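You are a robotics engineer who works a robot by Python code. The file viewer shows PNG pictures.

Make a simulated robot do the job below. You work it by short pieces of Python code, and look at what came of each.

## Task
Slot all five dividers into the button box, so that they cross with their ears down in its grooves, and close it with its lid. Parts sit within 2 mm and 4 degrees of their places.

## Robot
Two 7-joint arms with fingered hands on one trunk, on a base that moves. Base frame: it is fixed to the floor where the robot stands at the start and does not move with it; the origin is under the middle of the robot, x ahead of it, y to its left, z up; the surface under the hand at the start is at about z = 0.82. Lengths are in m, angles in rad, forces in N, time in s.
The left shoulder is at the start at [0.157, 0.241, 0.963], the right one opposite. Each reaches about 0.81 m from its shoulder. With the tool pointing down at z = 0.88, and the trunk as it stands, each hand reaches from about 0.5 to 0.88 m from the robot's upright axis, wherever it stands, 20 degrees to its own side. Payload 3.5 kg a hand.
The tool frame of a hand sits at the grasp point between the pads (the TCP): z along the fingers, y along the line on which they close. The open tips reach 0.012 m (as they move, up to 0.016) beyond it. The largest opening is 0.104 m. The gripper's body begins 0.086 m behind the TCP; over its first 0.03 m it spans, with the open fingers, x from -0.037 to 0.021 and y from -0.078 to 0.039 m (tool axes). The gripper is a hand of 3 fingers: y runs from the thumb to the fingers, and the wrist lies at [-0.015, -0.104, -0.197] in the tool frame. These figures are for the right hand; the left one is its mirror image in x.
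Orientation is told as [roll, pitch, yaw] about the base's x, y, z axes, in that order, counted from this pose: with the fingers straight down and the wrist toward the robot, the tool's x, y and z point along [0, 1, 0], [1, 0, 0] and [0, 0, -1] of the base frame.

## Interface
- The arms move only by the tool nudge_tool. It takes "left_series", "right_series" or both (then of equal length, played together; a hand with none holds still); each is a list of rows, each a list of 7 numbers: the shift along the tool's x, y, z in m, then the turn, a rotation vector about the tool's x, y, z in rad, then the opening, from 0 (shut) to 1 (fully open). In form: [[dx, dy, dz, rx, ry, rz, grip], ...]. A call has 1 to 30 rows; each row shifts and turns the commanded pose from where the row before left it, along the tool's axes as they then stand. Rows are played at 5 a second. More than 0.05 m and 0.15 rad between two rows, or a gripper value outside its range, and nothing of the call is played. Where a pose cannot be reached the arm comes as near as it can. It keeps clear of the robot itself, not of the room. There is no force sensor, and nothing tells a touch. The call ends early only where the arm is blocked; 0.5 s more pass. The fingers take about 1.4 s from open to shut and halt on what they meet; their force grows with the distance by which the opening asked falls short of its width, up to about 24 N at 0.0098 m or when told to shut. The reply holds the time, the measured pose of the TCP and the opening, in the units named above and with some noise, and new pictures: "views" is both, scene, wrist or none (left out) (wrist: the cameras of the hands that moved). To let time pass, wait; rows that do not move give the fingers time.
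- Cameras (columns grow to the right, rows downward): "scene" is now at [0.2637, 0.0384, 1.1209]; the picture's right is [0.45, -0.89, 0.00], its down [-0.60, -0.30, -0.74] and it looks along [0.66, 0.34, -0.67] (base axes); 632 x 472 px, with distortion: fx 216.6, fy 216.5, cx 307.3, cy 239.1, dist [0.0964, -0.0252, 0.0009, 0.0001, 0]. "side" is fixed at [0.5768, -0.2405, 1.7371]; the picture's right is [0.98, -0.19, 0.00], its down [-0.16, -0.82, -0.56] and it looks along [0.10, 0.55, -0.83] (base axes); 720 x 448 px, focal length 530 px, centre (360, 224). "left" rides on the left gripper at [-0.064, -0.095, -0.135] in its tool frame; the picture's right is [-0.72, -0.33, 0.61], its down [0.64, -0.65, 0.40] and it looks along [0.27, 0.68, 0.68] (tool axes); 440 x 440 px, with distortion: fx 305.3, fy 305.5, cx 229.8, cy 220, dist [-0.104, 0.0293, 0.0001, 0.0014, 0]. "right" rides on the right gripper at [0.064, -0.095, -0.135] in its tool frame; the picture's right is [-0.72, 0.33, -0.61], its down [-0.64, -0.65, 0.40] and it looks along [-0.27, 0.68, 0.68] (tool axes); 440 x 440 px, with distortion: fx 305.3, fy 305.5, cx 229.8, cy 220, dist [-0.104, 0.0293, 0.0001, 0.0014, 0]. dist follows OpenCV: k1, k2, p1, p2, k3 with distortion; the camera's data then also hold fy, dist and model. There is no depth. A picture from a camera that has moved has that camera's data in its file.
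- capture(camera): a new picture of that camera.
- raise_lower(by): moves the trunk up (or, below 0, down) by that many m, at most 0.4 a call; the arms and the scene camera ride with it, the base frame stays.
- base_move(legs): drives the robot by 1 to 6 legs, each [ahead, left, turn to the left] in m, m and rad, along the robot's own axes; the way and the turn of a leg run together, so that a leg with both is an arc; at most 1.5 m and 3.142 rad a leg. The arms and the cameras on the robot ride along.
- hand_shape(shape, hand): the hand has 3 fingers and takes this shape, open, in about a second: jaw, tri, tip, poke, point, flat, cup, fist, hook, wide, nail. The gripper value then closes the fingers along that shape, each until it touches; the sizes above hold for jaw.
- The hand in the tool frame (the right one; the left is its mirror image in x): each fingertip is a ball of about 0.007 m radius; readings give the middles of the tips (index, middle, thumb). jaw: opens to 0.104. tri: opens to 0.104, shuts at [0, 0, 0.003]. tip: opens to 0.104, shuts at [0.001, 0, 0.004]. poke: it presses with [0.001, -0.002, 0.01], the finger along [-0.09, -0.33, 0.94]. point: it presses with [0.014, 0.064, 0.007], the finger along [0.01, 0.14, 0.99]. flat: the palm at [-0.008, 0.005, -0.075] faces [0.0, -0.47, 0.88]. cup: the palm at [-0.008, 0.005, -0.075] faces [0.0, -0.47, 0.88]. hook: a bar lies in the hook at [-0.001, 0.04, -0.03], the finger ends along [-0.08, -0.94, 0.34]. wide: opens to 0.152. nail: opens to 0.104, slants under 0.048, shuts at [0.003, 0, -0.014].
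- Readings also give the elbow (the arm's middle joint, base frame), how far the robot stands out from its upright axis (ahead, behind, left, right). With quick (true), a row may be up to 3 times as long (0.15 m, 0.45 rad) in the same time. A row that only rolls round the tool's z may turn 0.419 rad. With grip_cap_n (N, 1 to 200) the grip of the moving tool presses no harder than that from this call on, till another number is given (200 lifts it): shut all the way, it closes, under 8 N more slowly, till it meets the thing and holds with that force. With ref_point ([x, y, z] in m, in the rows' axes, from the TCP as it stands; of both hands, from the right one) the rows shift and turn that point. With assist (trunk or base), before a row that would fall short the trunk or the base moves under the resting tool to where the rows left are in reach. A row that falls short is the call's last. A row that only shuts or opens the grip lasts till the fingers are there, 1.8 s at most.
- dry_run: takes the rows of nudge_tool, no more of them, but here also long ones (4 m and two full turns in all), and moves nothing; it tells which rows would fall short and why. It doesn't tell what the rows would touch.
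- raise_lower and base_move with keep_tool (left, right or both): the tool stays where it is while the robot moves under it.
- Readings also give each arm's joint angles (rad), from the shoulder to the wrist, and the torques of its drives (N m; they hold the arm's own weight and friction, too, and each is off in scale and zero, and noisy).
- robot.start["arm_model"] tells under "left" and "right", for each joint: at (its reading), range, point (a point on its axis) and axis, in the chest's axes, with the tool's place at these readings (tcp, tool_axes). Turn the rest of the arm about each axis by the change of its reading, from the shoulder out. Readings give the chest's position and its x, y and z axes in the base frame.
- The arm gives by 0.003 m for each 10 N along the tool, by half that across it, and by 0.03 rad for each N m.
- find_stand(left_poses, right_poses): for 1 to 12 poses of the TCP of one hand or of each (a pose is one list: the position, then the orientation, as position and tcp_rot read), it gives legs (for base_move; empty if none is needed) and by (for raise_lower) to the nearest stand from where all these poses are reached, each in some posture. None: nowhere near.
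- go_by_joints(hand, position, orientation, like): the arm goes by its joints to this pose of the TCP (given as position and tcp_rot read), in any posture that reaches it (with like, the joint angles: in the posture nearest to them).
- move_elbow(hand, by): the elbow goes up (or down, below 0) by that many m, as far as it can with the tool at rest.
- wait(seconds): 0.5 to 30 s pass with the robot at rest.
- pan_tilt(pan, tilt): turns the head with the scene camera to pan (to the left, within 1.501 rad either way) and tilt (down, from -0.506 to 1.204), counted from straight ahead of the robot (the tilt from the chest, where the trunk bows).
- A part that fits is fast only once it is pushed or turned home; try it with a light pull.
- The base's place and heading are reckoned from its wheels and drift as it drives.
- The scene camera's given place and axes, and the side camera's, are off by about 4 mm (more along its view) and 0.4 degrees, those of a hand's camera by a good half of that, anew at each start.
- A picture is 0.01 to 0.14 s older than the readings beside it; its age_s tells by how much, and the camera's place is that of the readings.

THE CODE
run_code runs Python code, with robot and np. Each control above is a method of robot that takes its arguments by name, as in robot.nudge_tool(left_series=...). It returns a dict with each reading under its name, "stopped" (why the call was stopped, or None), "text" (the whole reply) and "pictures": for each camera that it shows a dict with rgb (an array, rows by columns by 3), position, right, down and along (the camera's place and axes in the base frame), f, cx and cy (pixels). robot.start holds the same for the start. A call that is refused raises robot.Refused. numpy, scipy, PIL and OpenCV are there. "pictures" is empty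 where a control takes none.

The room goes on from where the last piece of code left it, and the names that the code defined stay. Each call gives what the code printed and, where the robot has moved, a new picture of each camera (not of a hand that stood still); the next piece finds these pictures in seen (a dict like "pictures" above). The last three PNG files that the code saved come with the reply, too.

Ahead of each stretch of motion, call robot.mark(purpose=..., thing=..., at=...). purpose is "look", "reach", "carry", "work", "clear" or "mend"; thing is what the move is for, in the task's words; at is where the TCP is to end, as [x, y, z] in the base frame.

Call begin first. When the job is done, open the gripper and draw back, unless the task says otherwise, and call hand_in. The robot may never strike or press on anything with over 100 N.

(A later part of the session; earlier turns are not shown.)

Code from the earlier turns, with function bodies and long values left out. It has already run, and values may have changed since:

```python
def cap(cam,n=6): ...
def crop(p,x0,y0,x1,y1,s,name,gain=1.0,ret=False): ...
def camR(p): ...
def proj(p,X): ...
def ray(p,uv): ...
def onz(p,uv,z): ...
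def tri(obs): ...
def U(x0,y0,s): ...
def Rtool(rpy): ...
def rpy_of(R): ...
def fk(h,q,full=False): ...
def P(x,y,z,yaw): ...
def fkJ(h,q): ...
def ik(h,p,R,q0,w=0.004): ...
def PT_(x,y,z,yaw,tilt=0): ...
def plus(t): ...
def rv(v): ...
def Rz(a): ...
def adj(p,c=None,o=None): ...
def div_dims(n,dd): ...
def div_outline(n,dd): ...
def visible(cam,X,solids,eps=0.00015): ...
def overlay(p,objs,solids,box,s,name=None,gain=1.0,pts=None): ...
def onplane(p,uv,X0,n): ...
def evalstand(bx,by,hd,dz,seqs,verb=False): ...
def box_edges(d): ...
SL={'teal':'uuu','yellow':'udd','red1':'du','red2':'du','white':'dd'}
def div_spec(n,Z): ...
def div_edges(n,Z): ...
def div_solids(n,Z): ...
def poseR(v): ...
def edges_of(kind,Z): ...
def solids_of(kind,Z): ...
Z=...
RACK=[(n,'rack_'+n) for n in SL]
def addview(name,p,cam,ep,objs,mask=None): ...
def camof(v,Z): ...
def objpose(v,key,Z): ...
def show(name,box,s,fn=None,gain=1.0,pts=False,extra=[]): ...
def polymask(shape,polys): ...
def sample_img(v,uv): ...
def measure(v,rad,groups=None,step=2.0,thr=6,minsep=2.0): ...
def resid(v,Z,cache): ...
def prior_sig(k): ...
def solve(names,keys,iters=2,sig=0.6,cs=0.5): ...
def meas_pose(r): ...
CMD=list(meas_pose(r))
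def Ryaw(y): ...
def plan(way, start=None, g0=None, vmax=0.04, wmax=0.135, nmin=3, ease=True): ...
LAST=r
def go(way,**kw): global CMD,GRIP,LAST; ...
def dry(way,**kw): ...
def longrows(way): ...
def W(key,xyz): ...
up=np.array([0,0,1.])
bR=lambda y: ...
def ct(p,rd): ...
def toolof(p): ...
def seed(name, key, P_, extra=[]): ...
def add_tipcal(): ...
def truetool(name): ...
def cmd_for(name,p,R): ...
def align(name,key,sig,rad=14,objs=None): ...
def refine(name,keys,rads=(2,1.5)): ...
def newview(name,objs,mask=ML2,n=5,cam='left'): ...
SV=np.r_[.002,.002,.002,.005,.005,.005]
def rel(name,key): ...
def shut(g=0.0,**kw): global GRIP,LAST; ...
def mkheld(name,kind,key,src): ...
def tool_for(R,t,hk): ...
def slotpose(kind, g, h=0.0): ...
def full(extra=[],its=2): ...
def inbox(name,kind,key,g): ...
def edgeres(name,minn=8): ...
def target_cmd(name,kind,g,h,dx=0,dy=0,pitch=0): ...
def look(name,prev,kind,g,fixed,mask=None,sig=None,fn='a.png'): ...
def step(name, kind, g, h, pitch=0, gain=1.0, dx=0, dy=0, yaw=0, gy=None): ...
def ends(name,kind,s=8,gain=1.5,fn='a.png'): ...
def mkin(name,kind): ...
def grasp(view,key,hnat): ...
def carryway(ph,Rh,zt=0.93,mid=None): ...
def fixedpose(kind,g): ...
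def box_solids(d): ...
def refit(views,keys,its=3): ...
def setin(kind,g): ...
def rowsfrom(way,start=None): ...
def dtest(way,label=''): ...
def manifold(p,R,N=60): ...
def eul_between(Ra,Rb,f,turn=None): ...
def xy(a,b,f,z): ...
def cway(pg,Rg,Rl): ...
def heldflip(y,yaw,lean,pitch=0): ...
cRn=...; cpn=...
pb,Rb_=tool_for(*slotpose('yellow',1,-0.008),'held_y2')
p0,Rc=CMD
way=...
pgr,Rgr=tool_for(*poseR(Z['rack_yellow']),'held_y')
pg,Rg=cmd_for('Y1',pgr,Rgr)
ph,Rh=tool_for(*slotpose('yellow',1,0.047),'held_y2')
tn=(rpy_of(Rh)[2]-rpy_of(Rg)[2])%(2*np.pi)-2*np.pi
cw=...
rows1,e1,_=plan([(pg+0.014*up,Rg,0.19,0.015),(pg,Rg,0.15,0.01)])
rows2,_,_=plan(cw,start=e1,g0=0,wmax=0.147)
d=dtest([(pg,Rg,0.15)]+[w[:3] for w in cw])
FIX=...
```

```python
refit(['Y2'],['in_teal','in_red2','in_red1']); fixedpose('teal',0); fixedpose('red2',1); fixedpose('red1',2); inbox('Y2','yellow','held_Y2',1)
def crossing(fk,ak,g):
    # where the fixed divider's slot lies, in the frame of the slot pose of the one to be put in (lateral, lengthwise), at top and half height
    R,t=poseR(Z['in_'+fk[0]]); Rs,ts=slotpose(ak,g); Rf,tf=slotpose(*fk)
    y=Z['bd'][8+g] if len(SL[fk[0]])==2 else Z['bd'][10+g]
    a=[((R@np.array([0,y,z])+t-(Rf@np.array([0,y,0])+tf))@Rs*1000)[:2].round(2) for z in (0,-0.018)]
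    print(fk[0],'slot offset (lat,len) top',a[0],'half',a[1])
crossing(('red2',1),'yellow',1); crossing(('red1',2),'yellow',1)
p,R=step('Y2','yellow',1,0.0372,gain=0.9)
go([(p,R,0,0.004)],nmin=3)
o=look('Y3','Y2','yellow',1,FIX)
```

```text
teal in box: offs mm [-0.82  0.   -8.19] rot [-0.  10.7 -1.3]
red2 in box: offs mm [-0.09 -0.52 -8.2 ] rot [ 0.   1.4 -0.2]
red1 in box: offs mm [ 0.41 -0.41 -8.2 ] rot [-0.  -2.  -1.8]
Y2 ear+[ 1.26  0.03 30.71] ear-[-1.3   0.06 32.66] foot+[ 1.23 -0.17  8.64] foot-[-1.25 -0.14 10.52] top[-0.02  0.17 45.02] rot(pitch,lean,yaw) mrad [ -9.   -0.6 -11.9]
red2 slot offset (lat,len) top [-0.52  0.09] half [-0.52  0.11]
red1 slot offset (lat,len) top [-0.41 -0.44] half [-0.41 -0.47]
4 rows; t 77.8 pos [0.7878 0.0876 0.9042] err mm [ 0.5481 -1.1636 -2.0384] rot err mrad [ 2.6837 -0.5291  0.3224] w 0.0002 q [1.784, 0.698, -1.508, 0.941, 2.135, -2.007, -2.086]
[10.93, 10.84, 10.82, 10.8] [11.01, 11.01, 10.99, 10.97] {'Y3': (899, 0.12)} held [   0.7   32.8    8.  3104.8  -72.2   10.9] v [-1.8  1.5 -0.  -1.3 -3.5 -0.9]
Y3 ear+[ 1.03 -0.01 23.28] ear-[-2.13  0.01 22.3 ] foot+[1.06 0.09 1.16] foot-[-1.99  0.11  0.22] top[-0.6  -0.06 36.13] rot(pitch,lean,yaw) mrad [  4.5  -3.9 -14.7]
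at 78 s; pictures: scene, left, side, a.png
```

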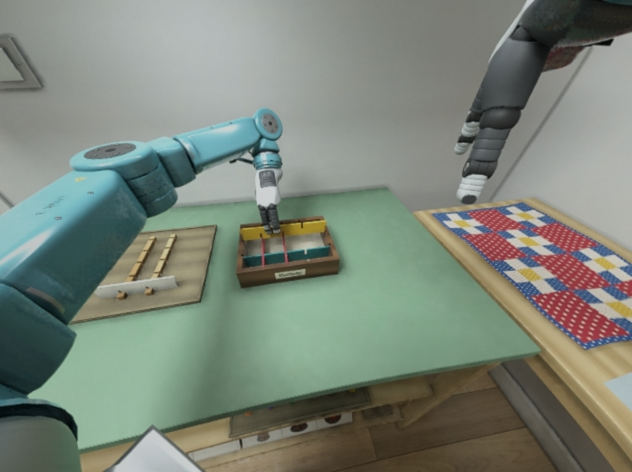

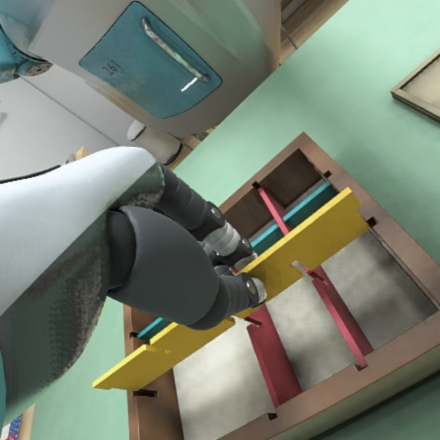

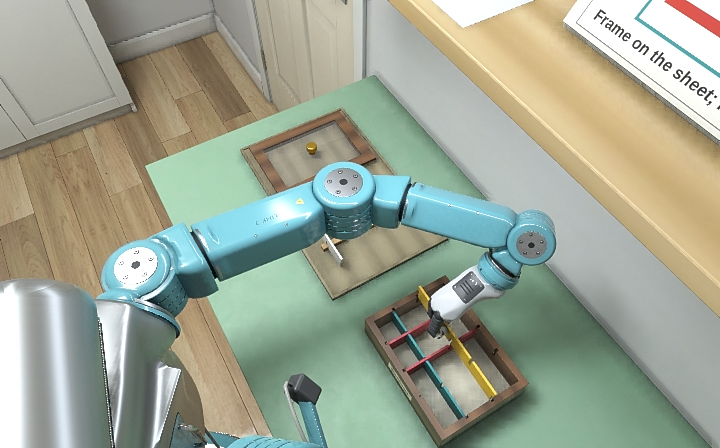

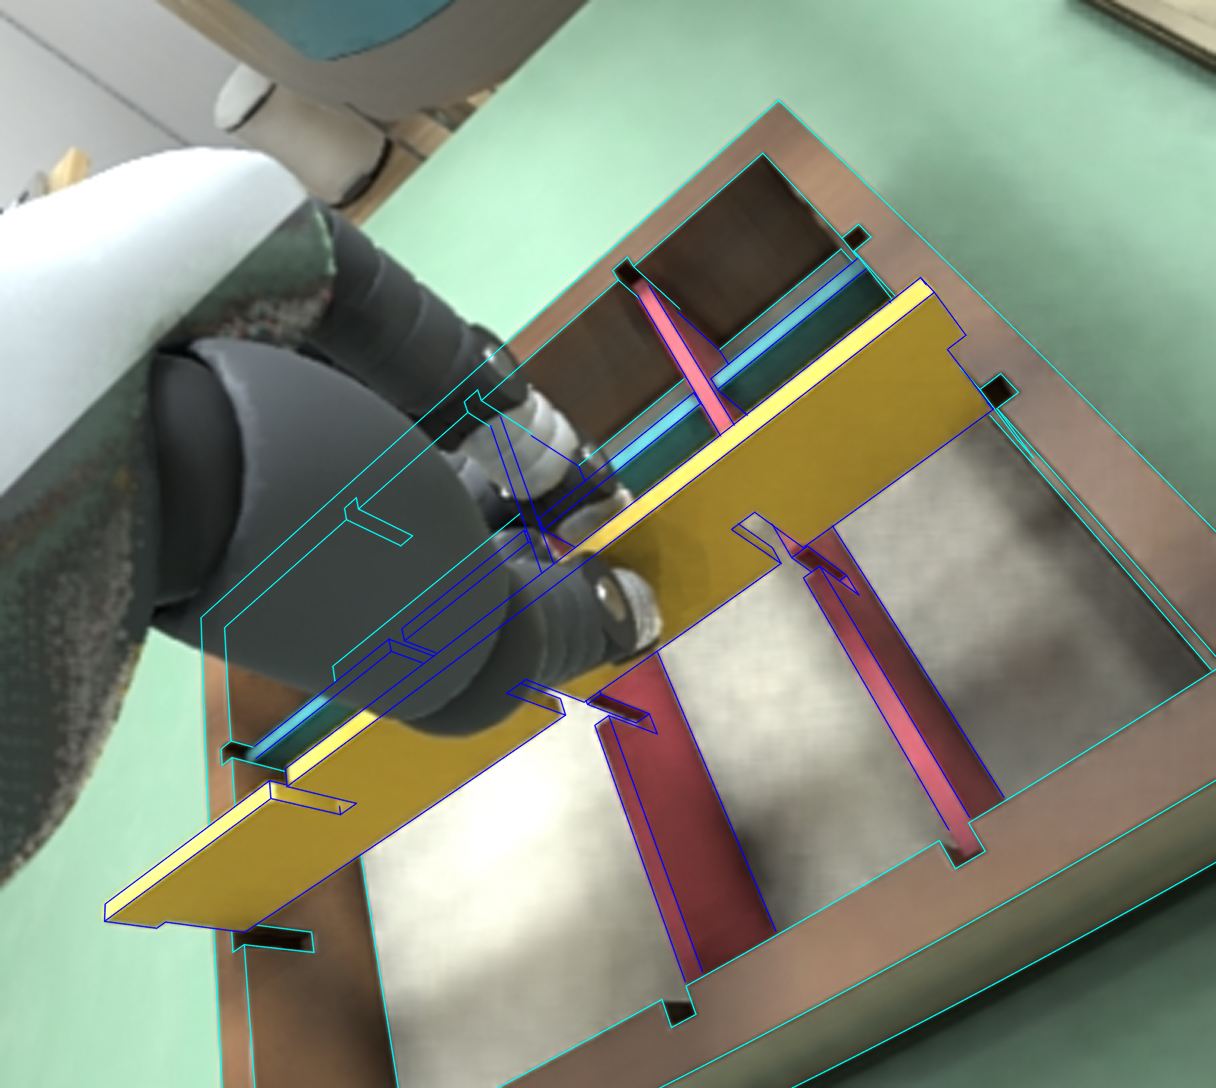

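```python
p1,R1=step('Y3','yellow',1,0.0340,gain=1.0,dx=-0.0002,dy=-0.0002,yaw=0.003,pitch=0.002)
go([(p1,R1,0,0.0012),(p1-0.0085*up,R1,0,0.004)],ease=False)
o=look('Y4','Y3','yellow',1,FIX)
```

```text
4 rows; t 79.0 pos [0.7857 0.0885 0.8942] err mm [-1.4254 -0.0018 -1.3331] rot err mrad [1.5324 3.4345 4.7577] w 0.0002 q [1.759, 0.709, -1.501, 0.949, 2.135, -1.981, -2.079]
[11.17, 11.0, 10.96, 10.94] [11.21, 11.2, 11.2, 11.19] {'Y4': (909, 0.12)} held [   0.6   32.8    8.1 3104.4  -71.9   11.4] v [-0.7  1.9  1.1  0.2 -3.4 -1.4]
Y4 ear+[-1.44 -0.23 13.14] ear-[-0.32 -0.22 12.93] foot+[-1.46 -0.21 -8.97] foot-[-0.38 -0.2  -9.17] top[-0.86 -0.24 26.37] rot(pitch,lean,yaw) mrad [1.  1.7 5.2]
at 79 s; pictures: scene, left, side, a.png
```

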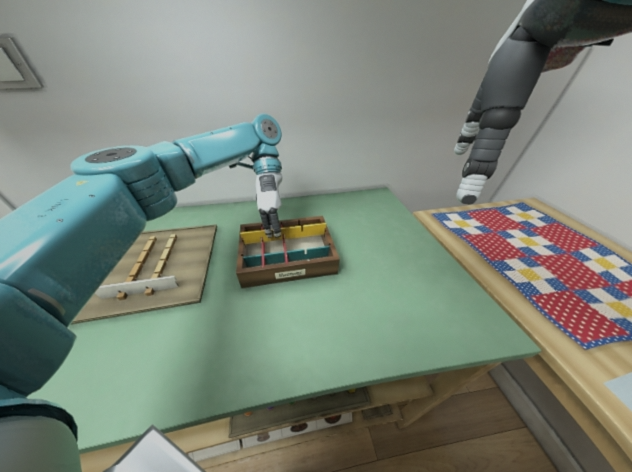

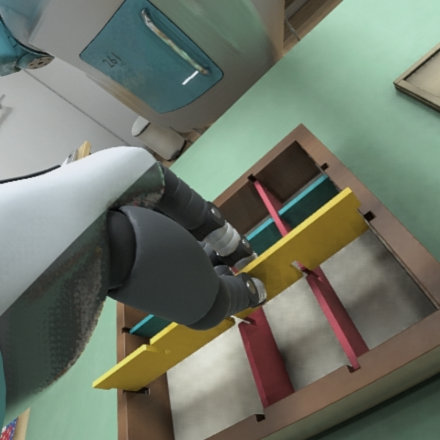

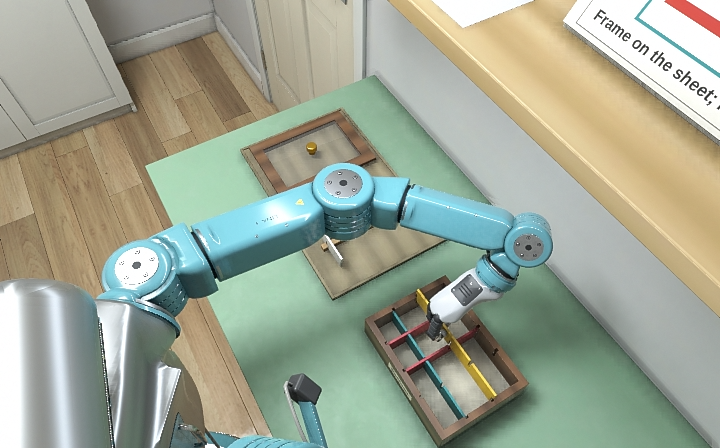

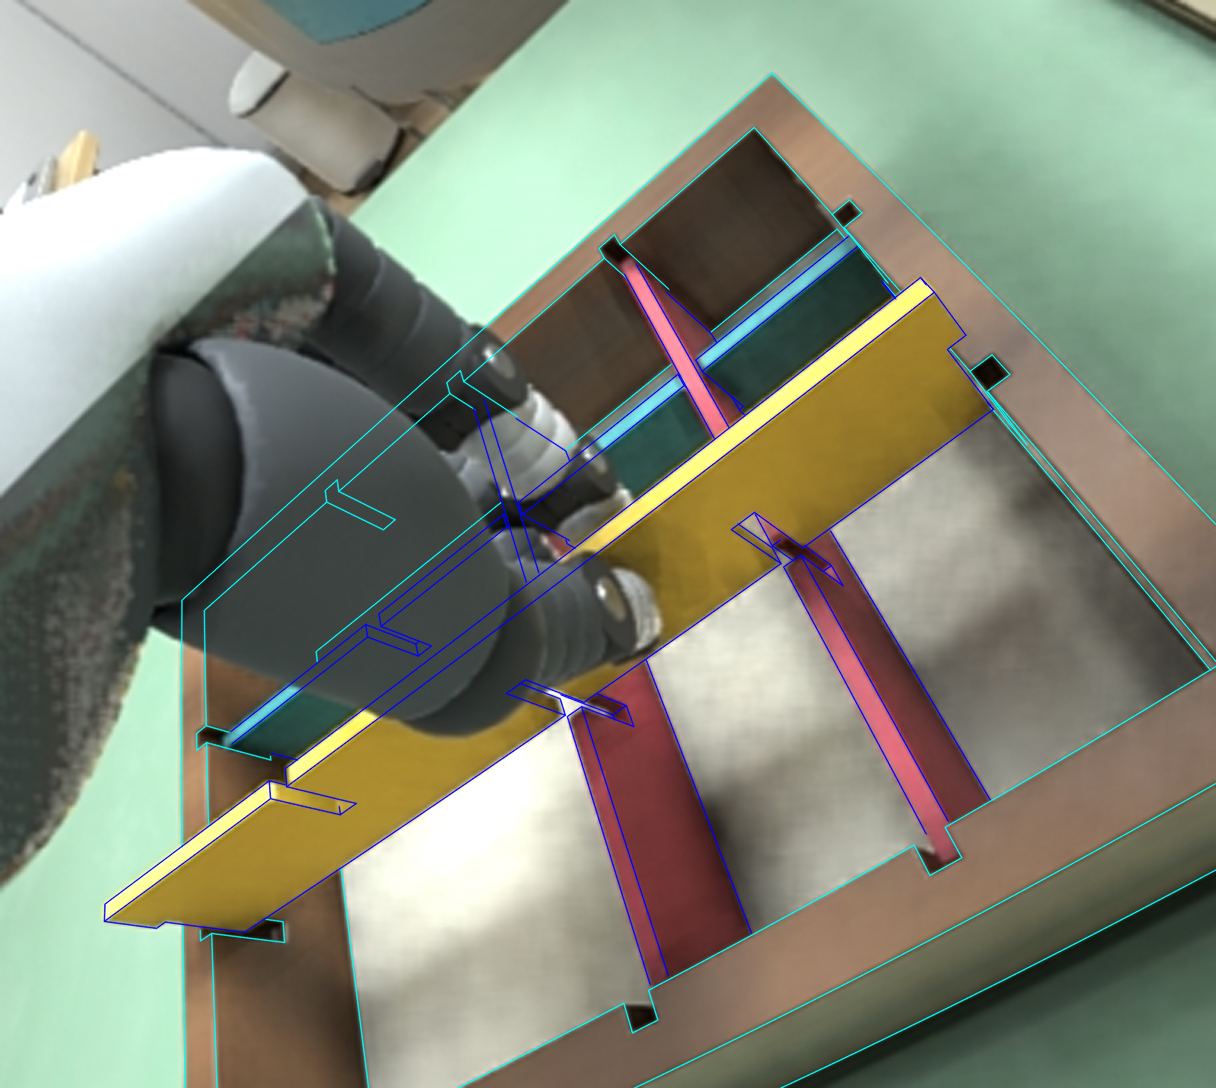

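```python
p,R=step('Y4','yellow',1,0.0148,gain=0.75,dx=-0.0002,dy=-0.0002,yaw=0.0,pitch=0.004)
go([(p,R,0,0.004)])
o=look('Y5','Y4','yellow',1,FIX,fn=None); ends('Y5','yellow',7)
```

```text
5 rows; t 80.4 pos [0.7871 0.0877 0.8824] err mm [-0.5889 -0.9593 -1.6571] rot err mrad [-1.7191  3.5779 -2.3186] w 0.0002 q [1.752, 0.698, -1.545, 0.93, 2.142, -1.957, -2.119]
[11.34, 11.31, 11.29, 11.29] [10.98, 10.98, 10.88, 10.88] {'Y5': (868, 0.13)} held [  -0.2   33.1    8.3 3124.1  -69.8   10.9] v [-1.2  0.6  1.5  0.1 -3.2 -2.1]
Y5 ear+[-1.43 -0.61  1.62] ear-[ 2.15 -0.58  1.35] foot+[ -1.46  -0.59 -20.49] foot-[  2.    -0.56 -20.75] top[ 0.42 -0.61 14.82] rot(pitch,lean,yaw) mrad [ 1.2  4.2 16.6]
at 80 s; pictures: scene, left, side, a.png
```

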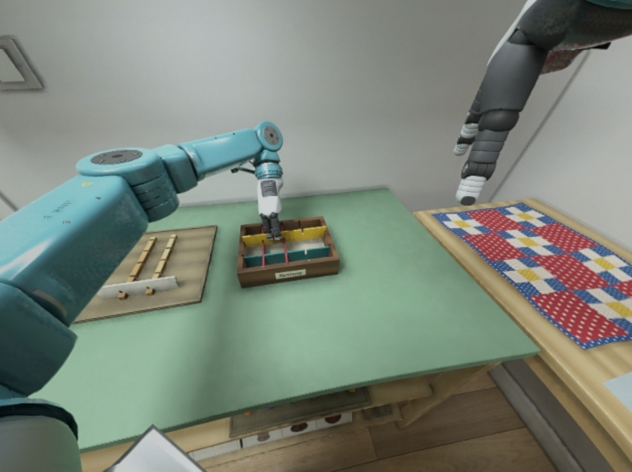

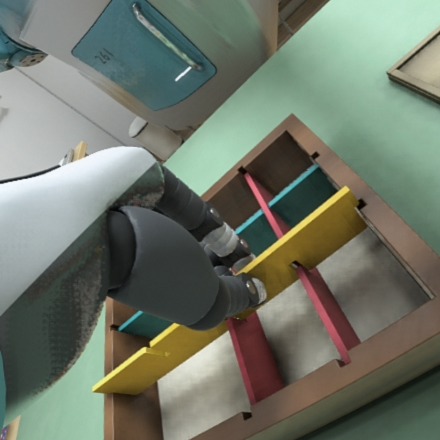

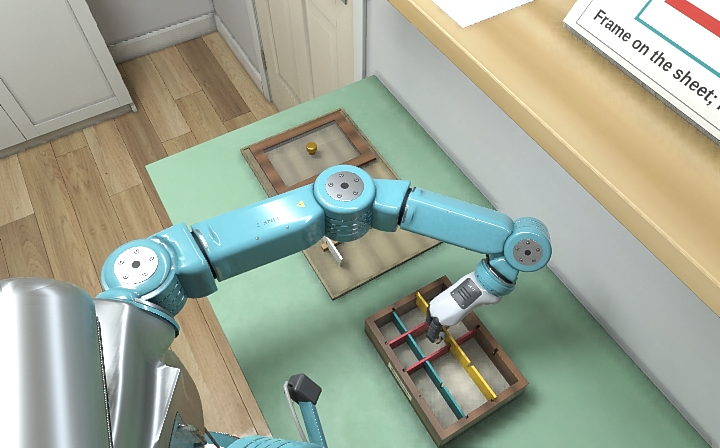

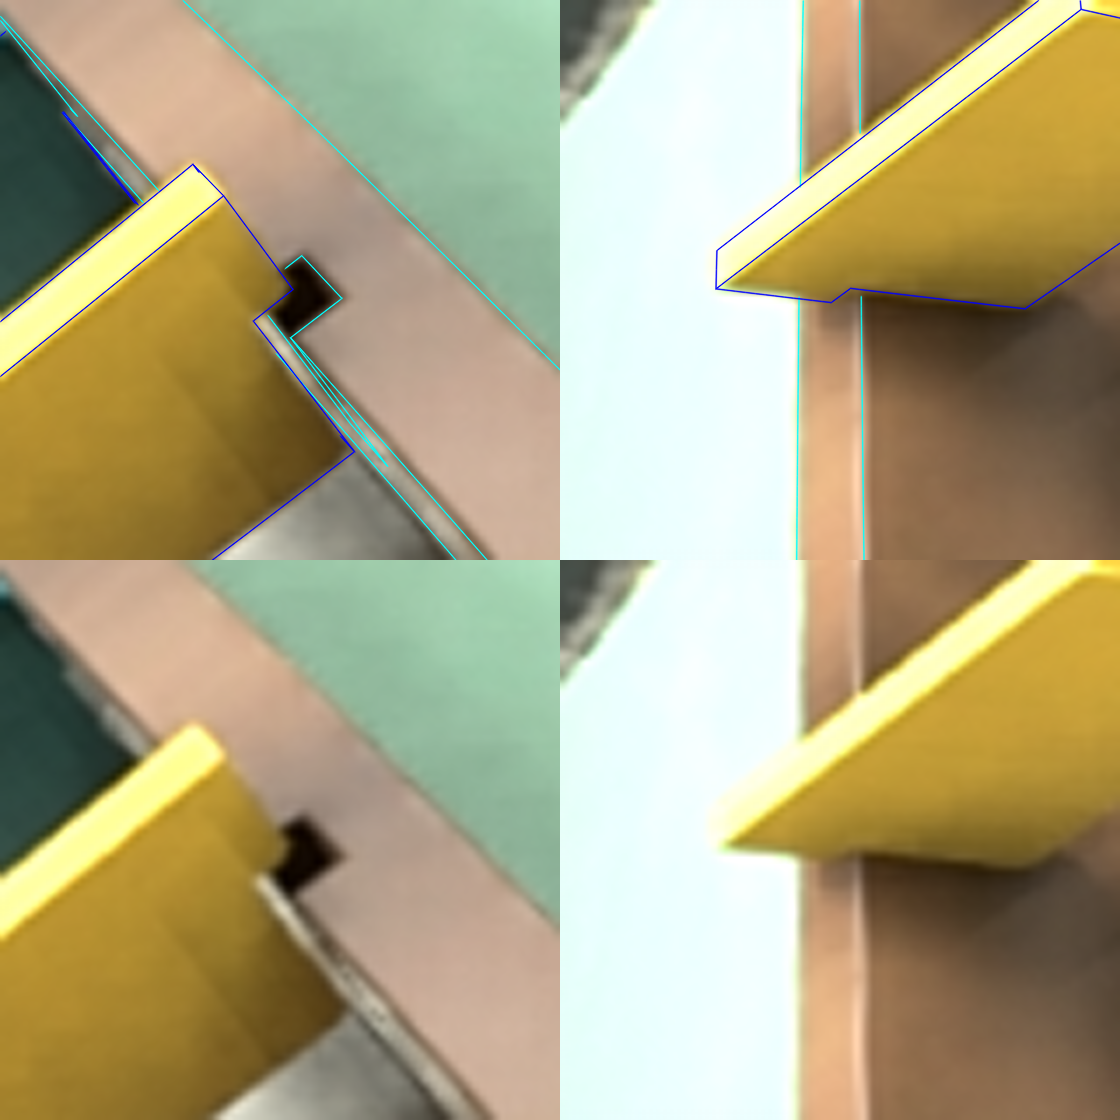

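```python
p,R=step('Y5','yellow',1,0.0143,gain=0.95,dx=-0.0002,dy=-0.0002,yaw=0.0,pitch=0.002)
go([(p,R,0)],nmin=3)
o=look('Y6','Y5','yellow',1,FIX,fn=None); ends('Y6','yellow',7)
```

```text
3 rows; t 81.1 pos [0.7872 0.0878 0.8823] err mm [-0.3193 -1.2113 -1.2557] rot err mrad [-5.642   6.3895  6.6098] w 0.0002 q [1.752, 0.695, -1.545, 0.927, 2.14, -1.962, -2.128]
[11.47, 11.45, 11.44, 11.4] [10.62, 10.59, 10.57, 10.57] {'Y6': (871, 0.12)} held [  -0.4   33.1    8.4 3126.3  -70.4   12.5] v [-0.5  1.8  0.5 -2.3 -3.8 -2.7]
Y6 ear+[-1.18 -0.28  1.55] ear-[ 1.98 -0.26  0.89] foot+[ -1.21  -0.22 -20.56] foot-[  1.85  -0.19 -21.21] top[ 0.45 -0.31 14.56] rot(pitch,lean,yaw) mrad [ 3.1  3.5 14.7]
at 81 s; pictures: scene, side, a.png
```

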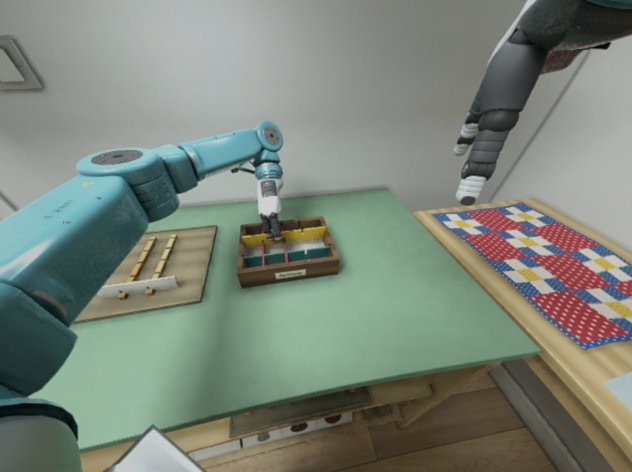

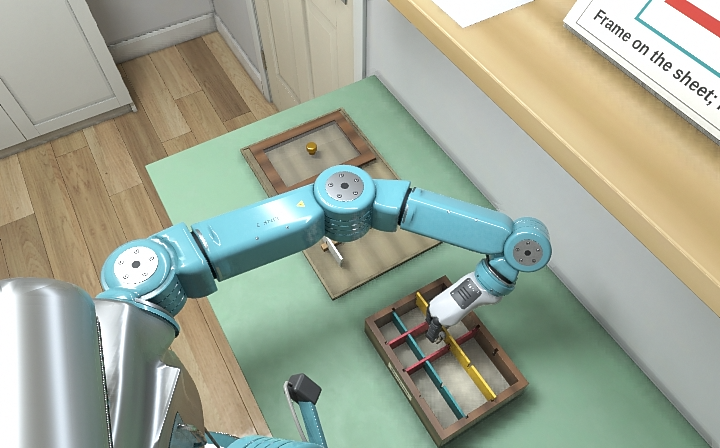

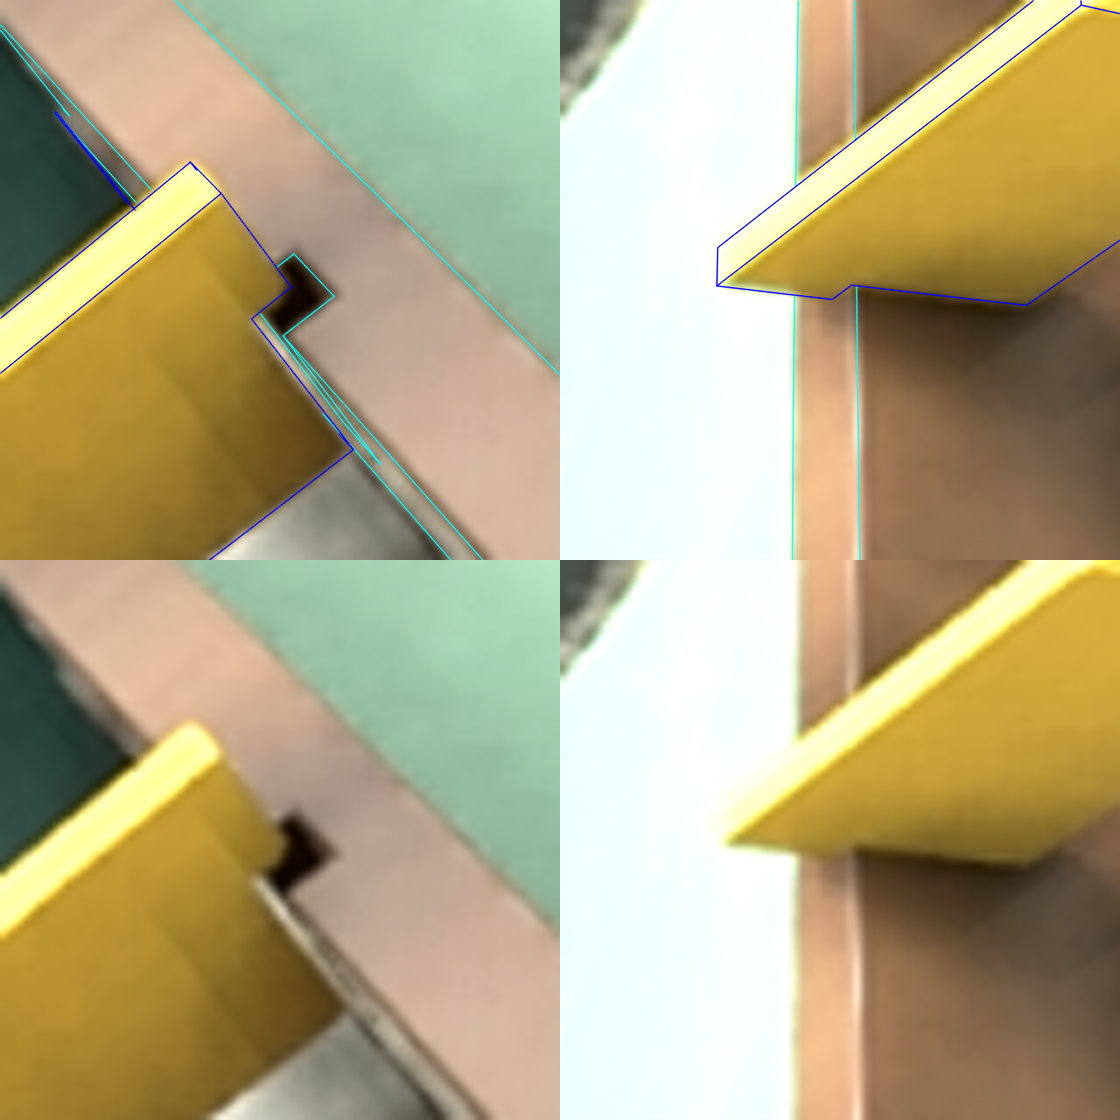

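```python
p,R=step('Y6','yellow',1,0.0143,gain=0.9,dx=-0.0002,dy=-0.0002,yaw=0.0,pitch=0.003)
go([(p,R,0)],nmin=3)
o=look('Y7','Y6','yellow',1,FIX,fn=None); ends('Y7','yellow',7)
```

```text
3 rows; t 81.9 pos [0.7872 0.0878 0.8823] err mm [-0.1666 -1.2274 -0.9928] rot err mrad [-6.5981  0.8871  1.9963] w 0.0002 q [1.754, 0.696, -1.545, 0.937, 2.129, -1.962, -2.138]
[11.37, 11.37, 11.37, 11.34] [10.81, 10.78, 10.75, 10.7] {'Y7': (856, 0.14)} held [  -0.2   33.2    8.2 3126.6  -70.3   11. ] v [-0.5  0.1  1.6 -4.1 -4.9 -6.5]
Y7 ear+[ 0.04 -0.48  0.94] ear-[-0.01 -0.48  0.86] foot+[  0.14  -0.47 -21.16] foot-[  0.09  -0.47 -21.24] top[-0.05 -0.48 14.24] rot(pitch,lean,yaw) mrad [ 0.4 -4.6 -0.2]
at 82 s; pictures: scene, side, a.png
```

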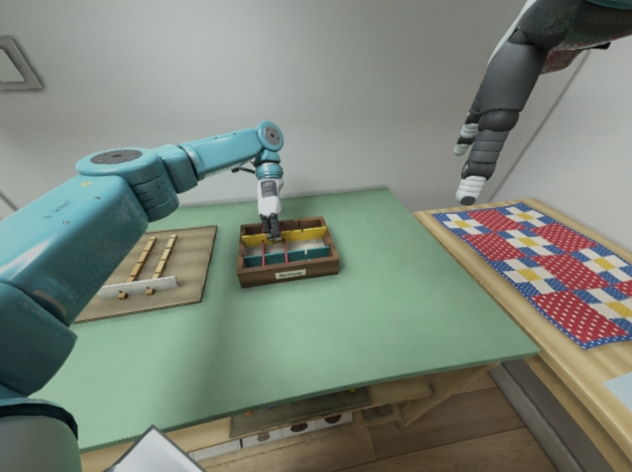

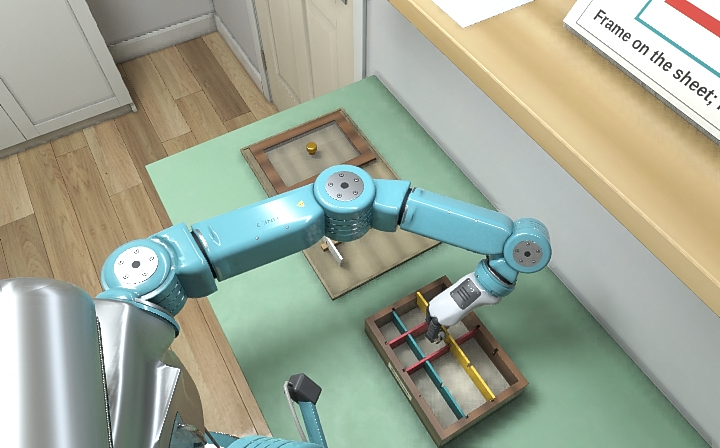

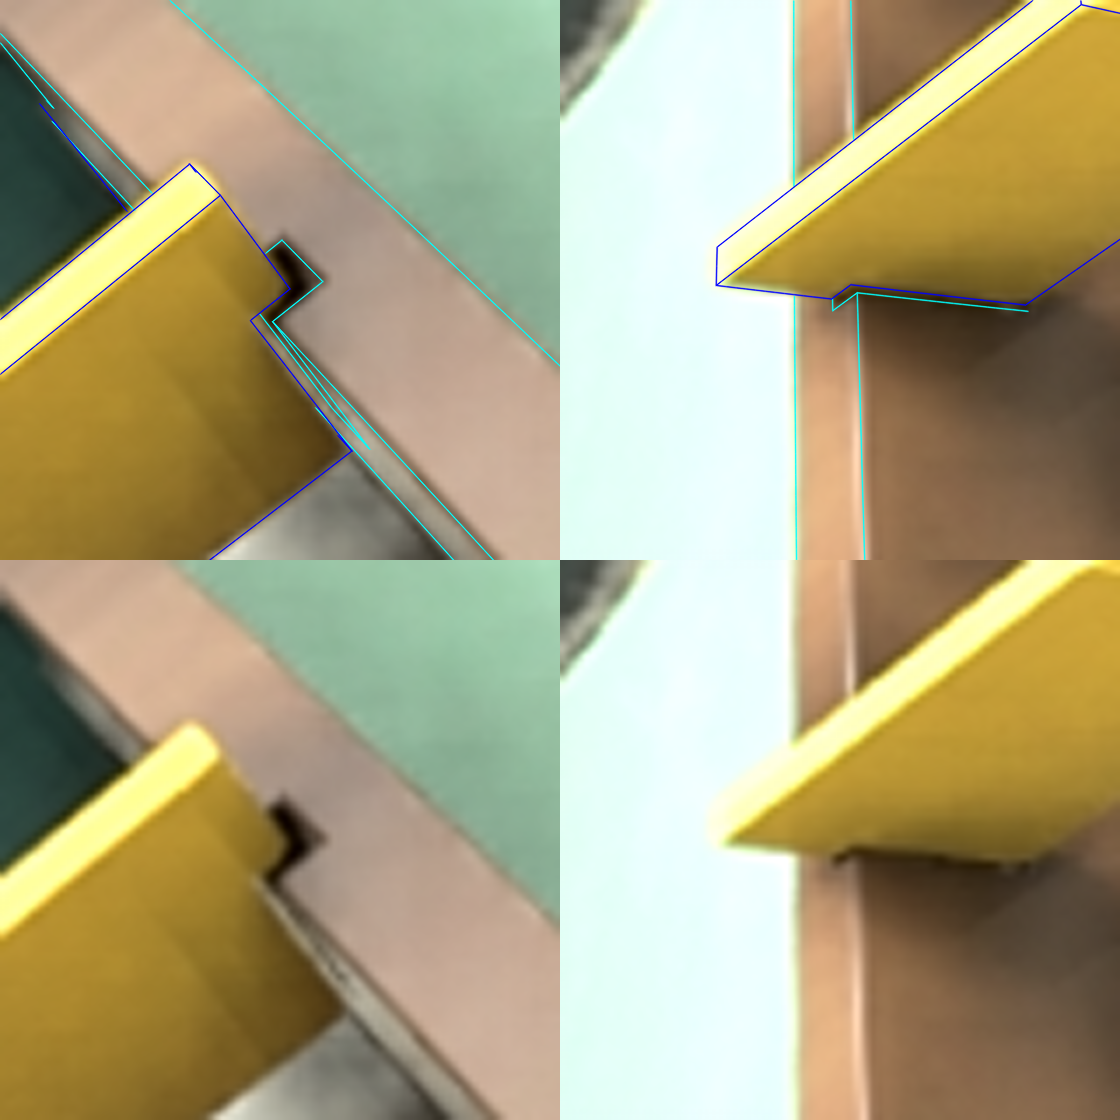

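```python
p0,Rc=CMD
go([(p0-0.004*up,Rc,0,0.0015)],ease=False)
o=look('Y8','Y7','yellow',1,FIX,fn=None); ends('Y8','yellow',7)
refit(['Y6','Y7','Y8'],['in_red2','in_red1','in_teal']); crossing(('red2',1),'yellow',1); crossing(('red1',2),'yellow',1); inbox('Y8','yellow','held_Y8',1)
```

```text
3 rows; t 82.7 pos [0.7878 0.0876 0.8797] err mm [ 0.4334 -1.4274  0.4072] rot err mrad [-4.72    1.5721 -0.1285] w 0.0002 q [1.747, 0.691, -1.545, 0.929, 2.124, -1.958, -2.145]
[11.41, 11.41, 11.39, 11.39] [11.13, 11.08, 11.07, 11.06] {'Y8': (880, 0.16)} held [  -0.5   33.2    8.3 3131.7  -70.9   14.1] v [-1.3  0.3  1.3  1.6 -2.8  1. ]
Y8 ear+[ 0.65 -0.85 -2.19] ear-[ 0.04 -0.85 -3.12] foot+[  0.75  -0.76 -24.31] foot-[  0.16  -0.76 -25.21] top[ 0.28 -0.91 10.68] rot(pitch,lean,yaw) mrad [ 4.3 -5.  -2.9]
red2 slot offset (lat,len) top [-0.22 -0.22] half [-0.22 -0.18]
red1 slot offset (lat,len) top [-1.01 -0.71] half [-1.01 -0.72]
Y8 ear+[ 0.82 -1.07 -1.94] ear-[-0.15 -1.06 -3.23] foot+[  0.93  -0.94 -24.07] foot-[ -0.01  -0.93 -25.31] top[ 0.26 -1.15 10.75] rot(pitch,lean,yaw) mrad [ 6.  -5.7 -4.5]
at 83 s; pictures: scene, left, side, a.png
```

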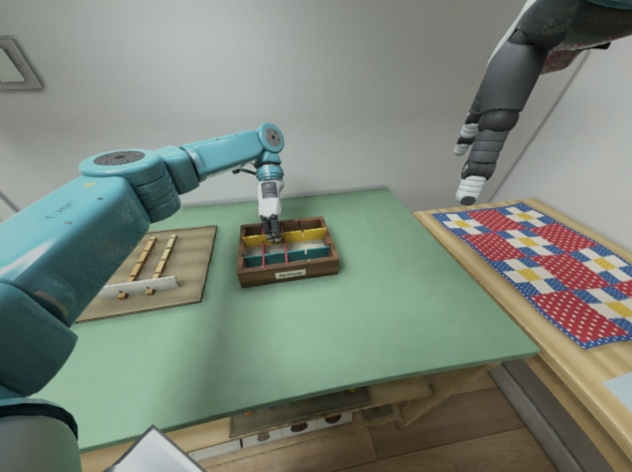

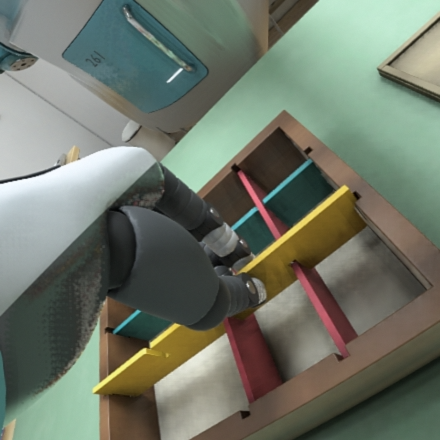

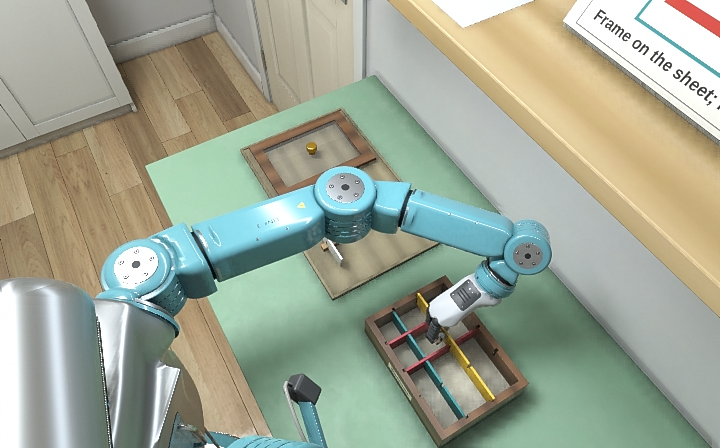

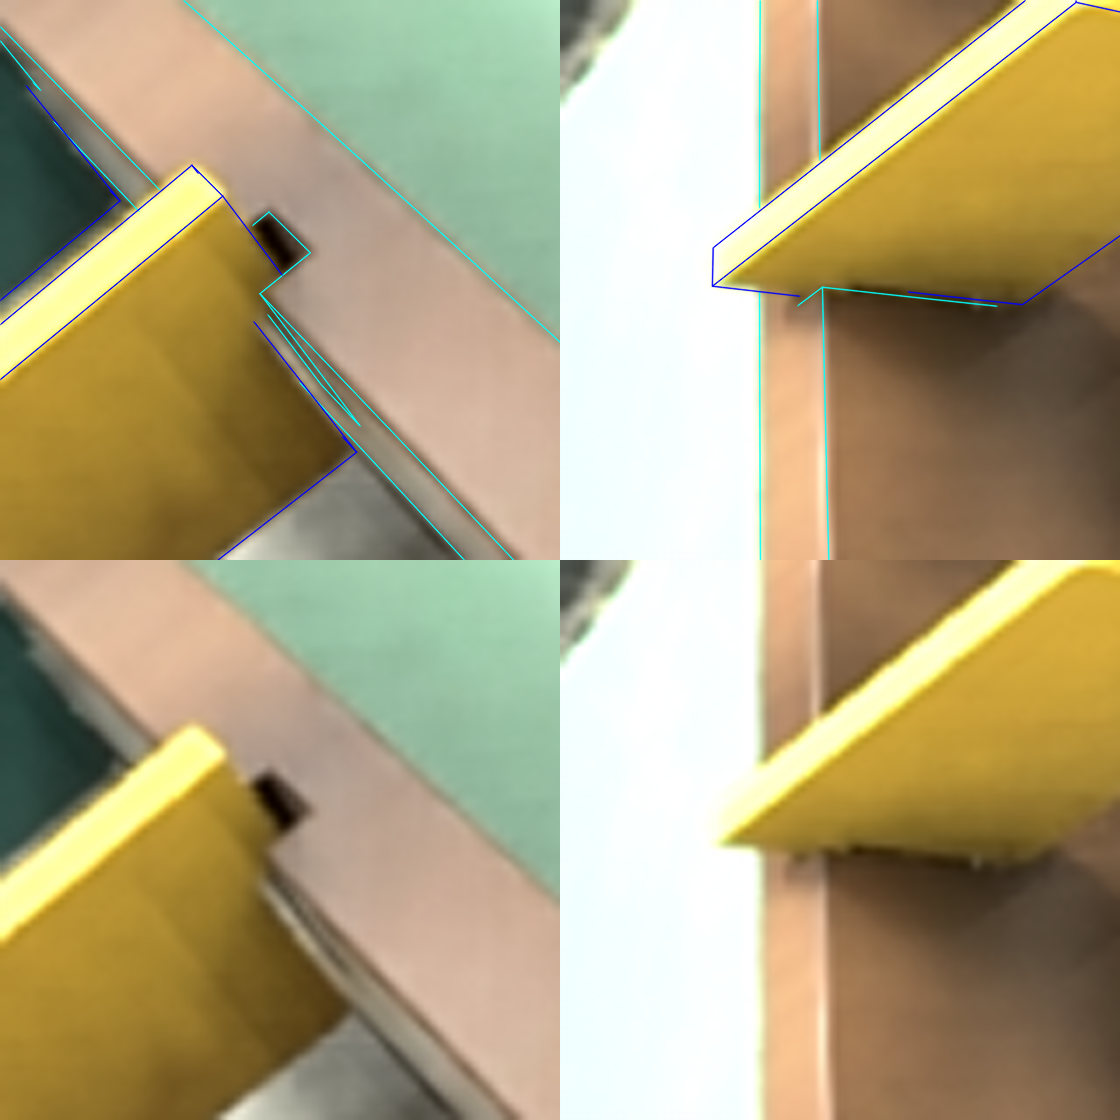

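```python
p1,R1=step('Y8','yellow',1,0.0104,gain=0.9,dx=-0.0003,dy=-0.0003,yaw=0.0,pitch=0.002); print((p1-CMD[0])*1000)
go([(p1,R1,0,0.0006),(p1-0.0045*up,R1,0,0.0015)],ease=False)
o=look('Y9','Y8','yellow',1,FIX,fn='a.png'); print(LAST['left_joint torques'])
```

```text
[-0.8966  0.3955 -0.4741]
5 rows; t 84.0 pos [0.7868 0.0891 0.8736] err mm [ 0.33   -0.3229 -0.7187] rot err mrad [ 1.2469  2.5008 -1.3176] w 0.0002 q [1.735, 0.689, -1.543, 0.923, 2.124, -1.958, -2.15]
[11.39, 11.38, 11.38, 11.36] [11.0, 11.0, 11.0, 10.99] {'Y9': (899, 0.15)} held [  -0.8   33.1    8.5 3132.   -69.3   12.6] v [-1.8  0.7  1.   2.   1.4 -0.2]
Y9 ear+[ 0.07  0.05 -6.76] ear-[-0.94  0.06 -8.28] foot+[ -0.04   0.2  -28.89] foot-[ -1.01   0.21 -30.35] top[-0.38 -0.04  5.82] rot(pitch,lean,yaw) mrad [ 7.   4.2 -4.7]
[15.4, 1.03, 5.83, 0.66, 0.45, -0.27, 0.12]
at 84 s; pictures: scene, left, side, a.png
```

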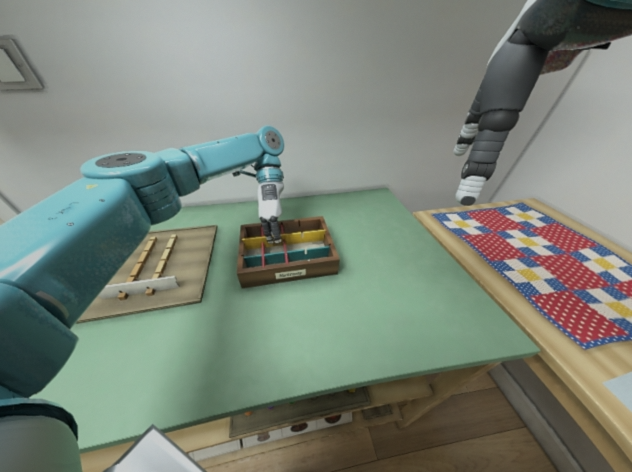

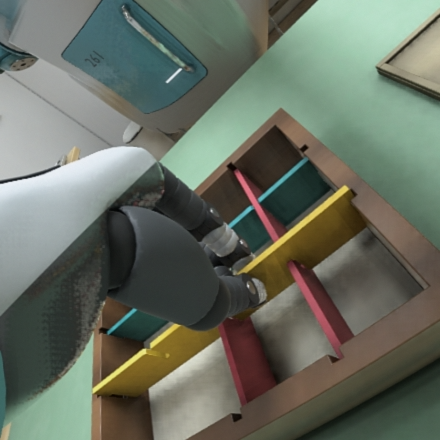

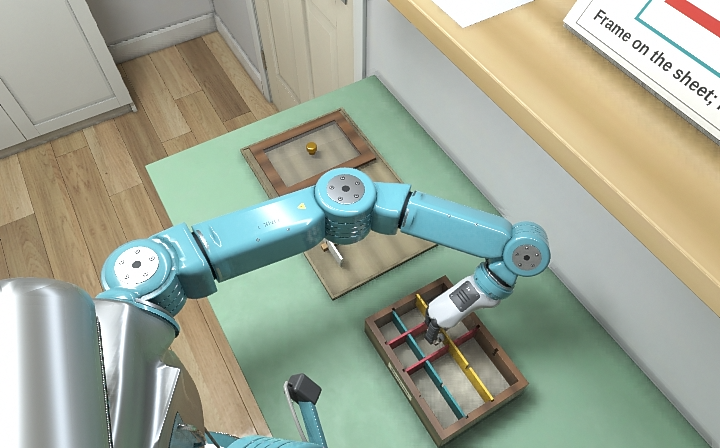

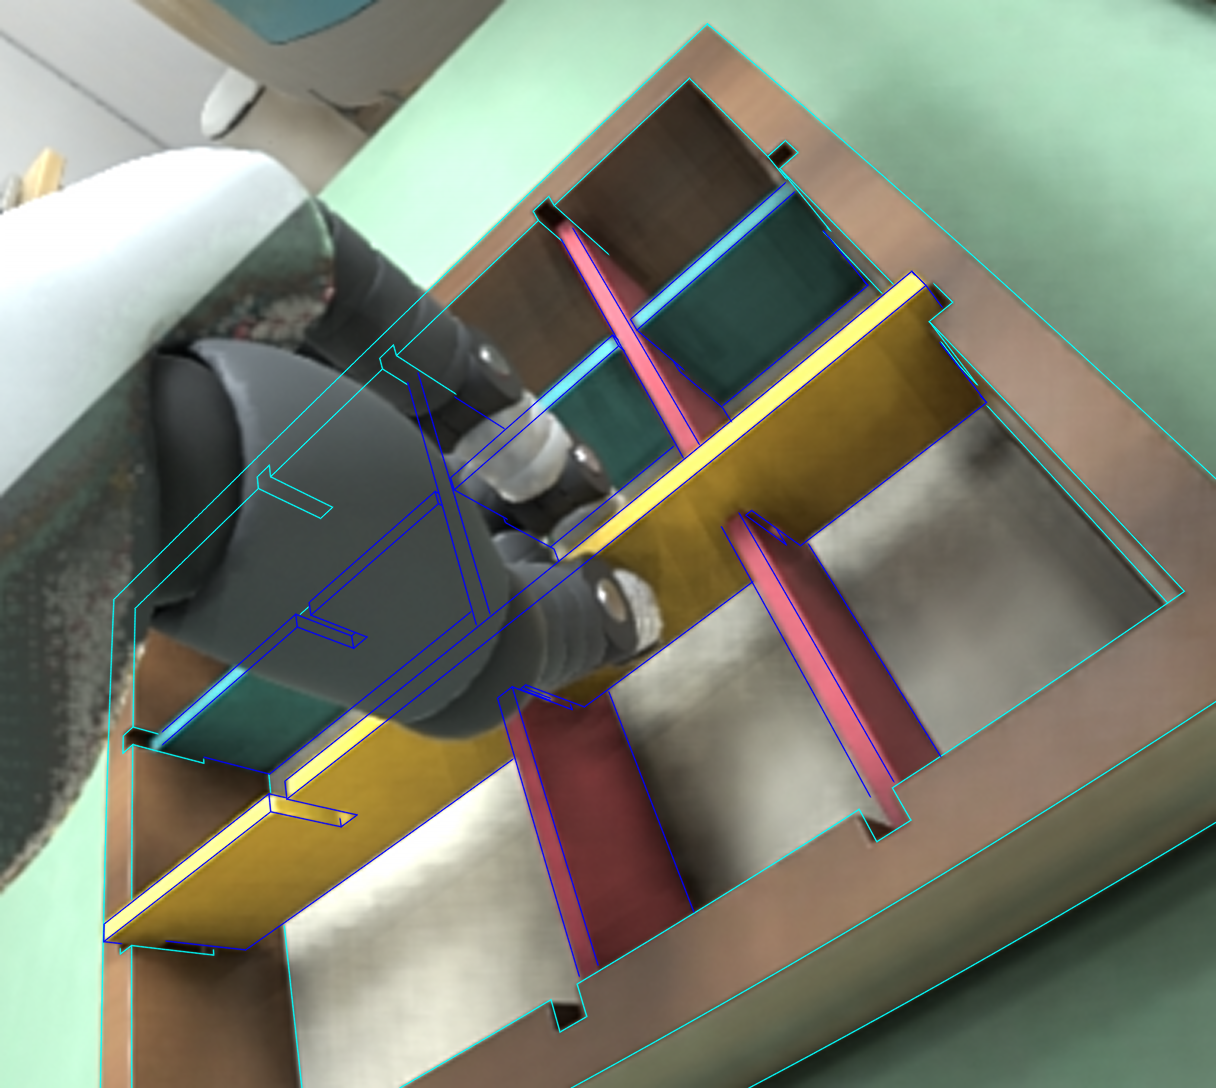

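```python
p,R=step('Y9','yellow',1,-0.0096,pitch=0.002,gain=0.3,dy=-0.0002)
go([(p,R,0,0.004)])
o=look('Y10','Y9','yellow',1,FIX,fn='a.png'); print(LAST['left_joint torques'])
# dry-run for white from here
Z['held_g']=np.array([-0.0007,0.0115,0.008,-0.02,0.0,0])
pgr,Rgr=tool_for(*poseR(Z['rack_white']),'held_g'); pb,Rb_=tool_for(*slotpose('white',0,-0.008),'held_nat'); p0,Rc=CMD
for nm,mid in [('straight',0),('turned',0.5)]:
    way=[(p0+0.04*up,Rc,.2),(xy(p0,pgr,0.5,0.9),Rz(mid)@Rc,.2),(pgr+0.03*up,Rgr,.2),(pgr,Rgr,.2),(pgr+0.02*up,Rgr,0),(pgr+0.05*up,Rz(0.3)@Rgr,0),((pb+pgr)/2+0.07*up,Rz(0.8)@Rgr,0),(pb+0.06*up,Rb_,0),(pb,Rb_,0)]
    dtest(way,nm)
```

```text
6 rows; t 85.8 pos [0.7865 0.0876 0.8589] err mm [-0.1086 -1.6665  0.1661] rot err mrad [ 3.5436 -0.7033  3.5389] w 0.0002 q [1.705, 0.695, -1.536, 0.93, 2.108, -1.927, -2.162]
[10.55, 10.52, 10.45, 10.42] [10.66, 10.65, 10.65, 10.61] {'Y10': (886, 0.19)} held [  -0.5   33.1    8.3 3123.8  -67.2   19. ] v [-2.5  1.   1.  -0.8 -0.8  2. ]
Y10 ear+[ -0.03   0.17 -20.95] ear-[ -0.88   0.17 -21.46] foot+[ -0.01   0.22 -43.06] foot-[ -0.82   0.23 -43.55] top[-0.48  0.14 -7.87] rot(pitch,lean,yaw) mrad [ 2.4 -1.9 -3.9]
[13.94, 0.5, 4.17, 0.05, -0.01, -0.02, -0.09]
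straight every row is in reach
turned every row is in reach
at 86 s; pictures: scene, left, side, a.png
```

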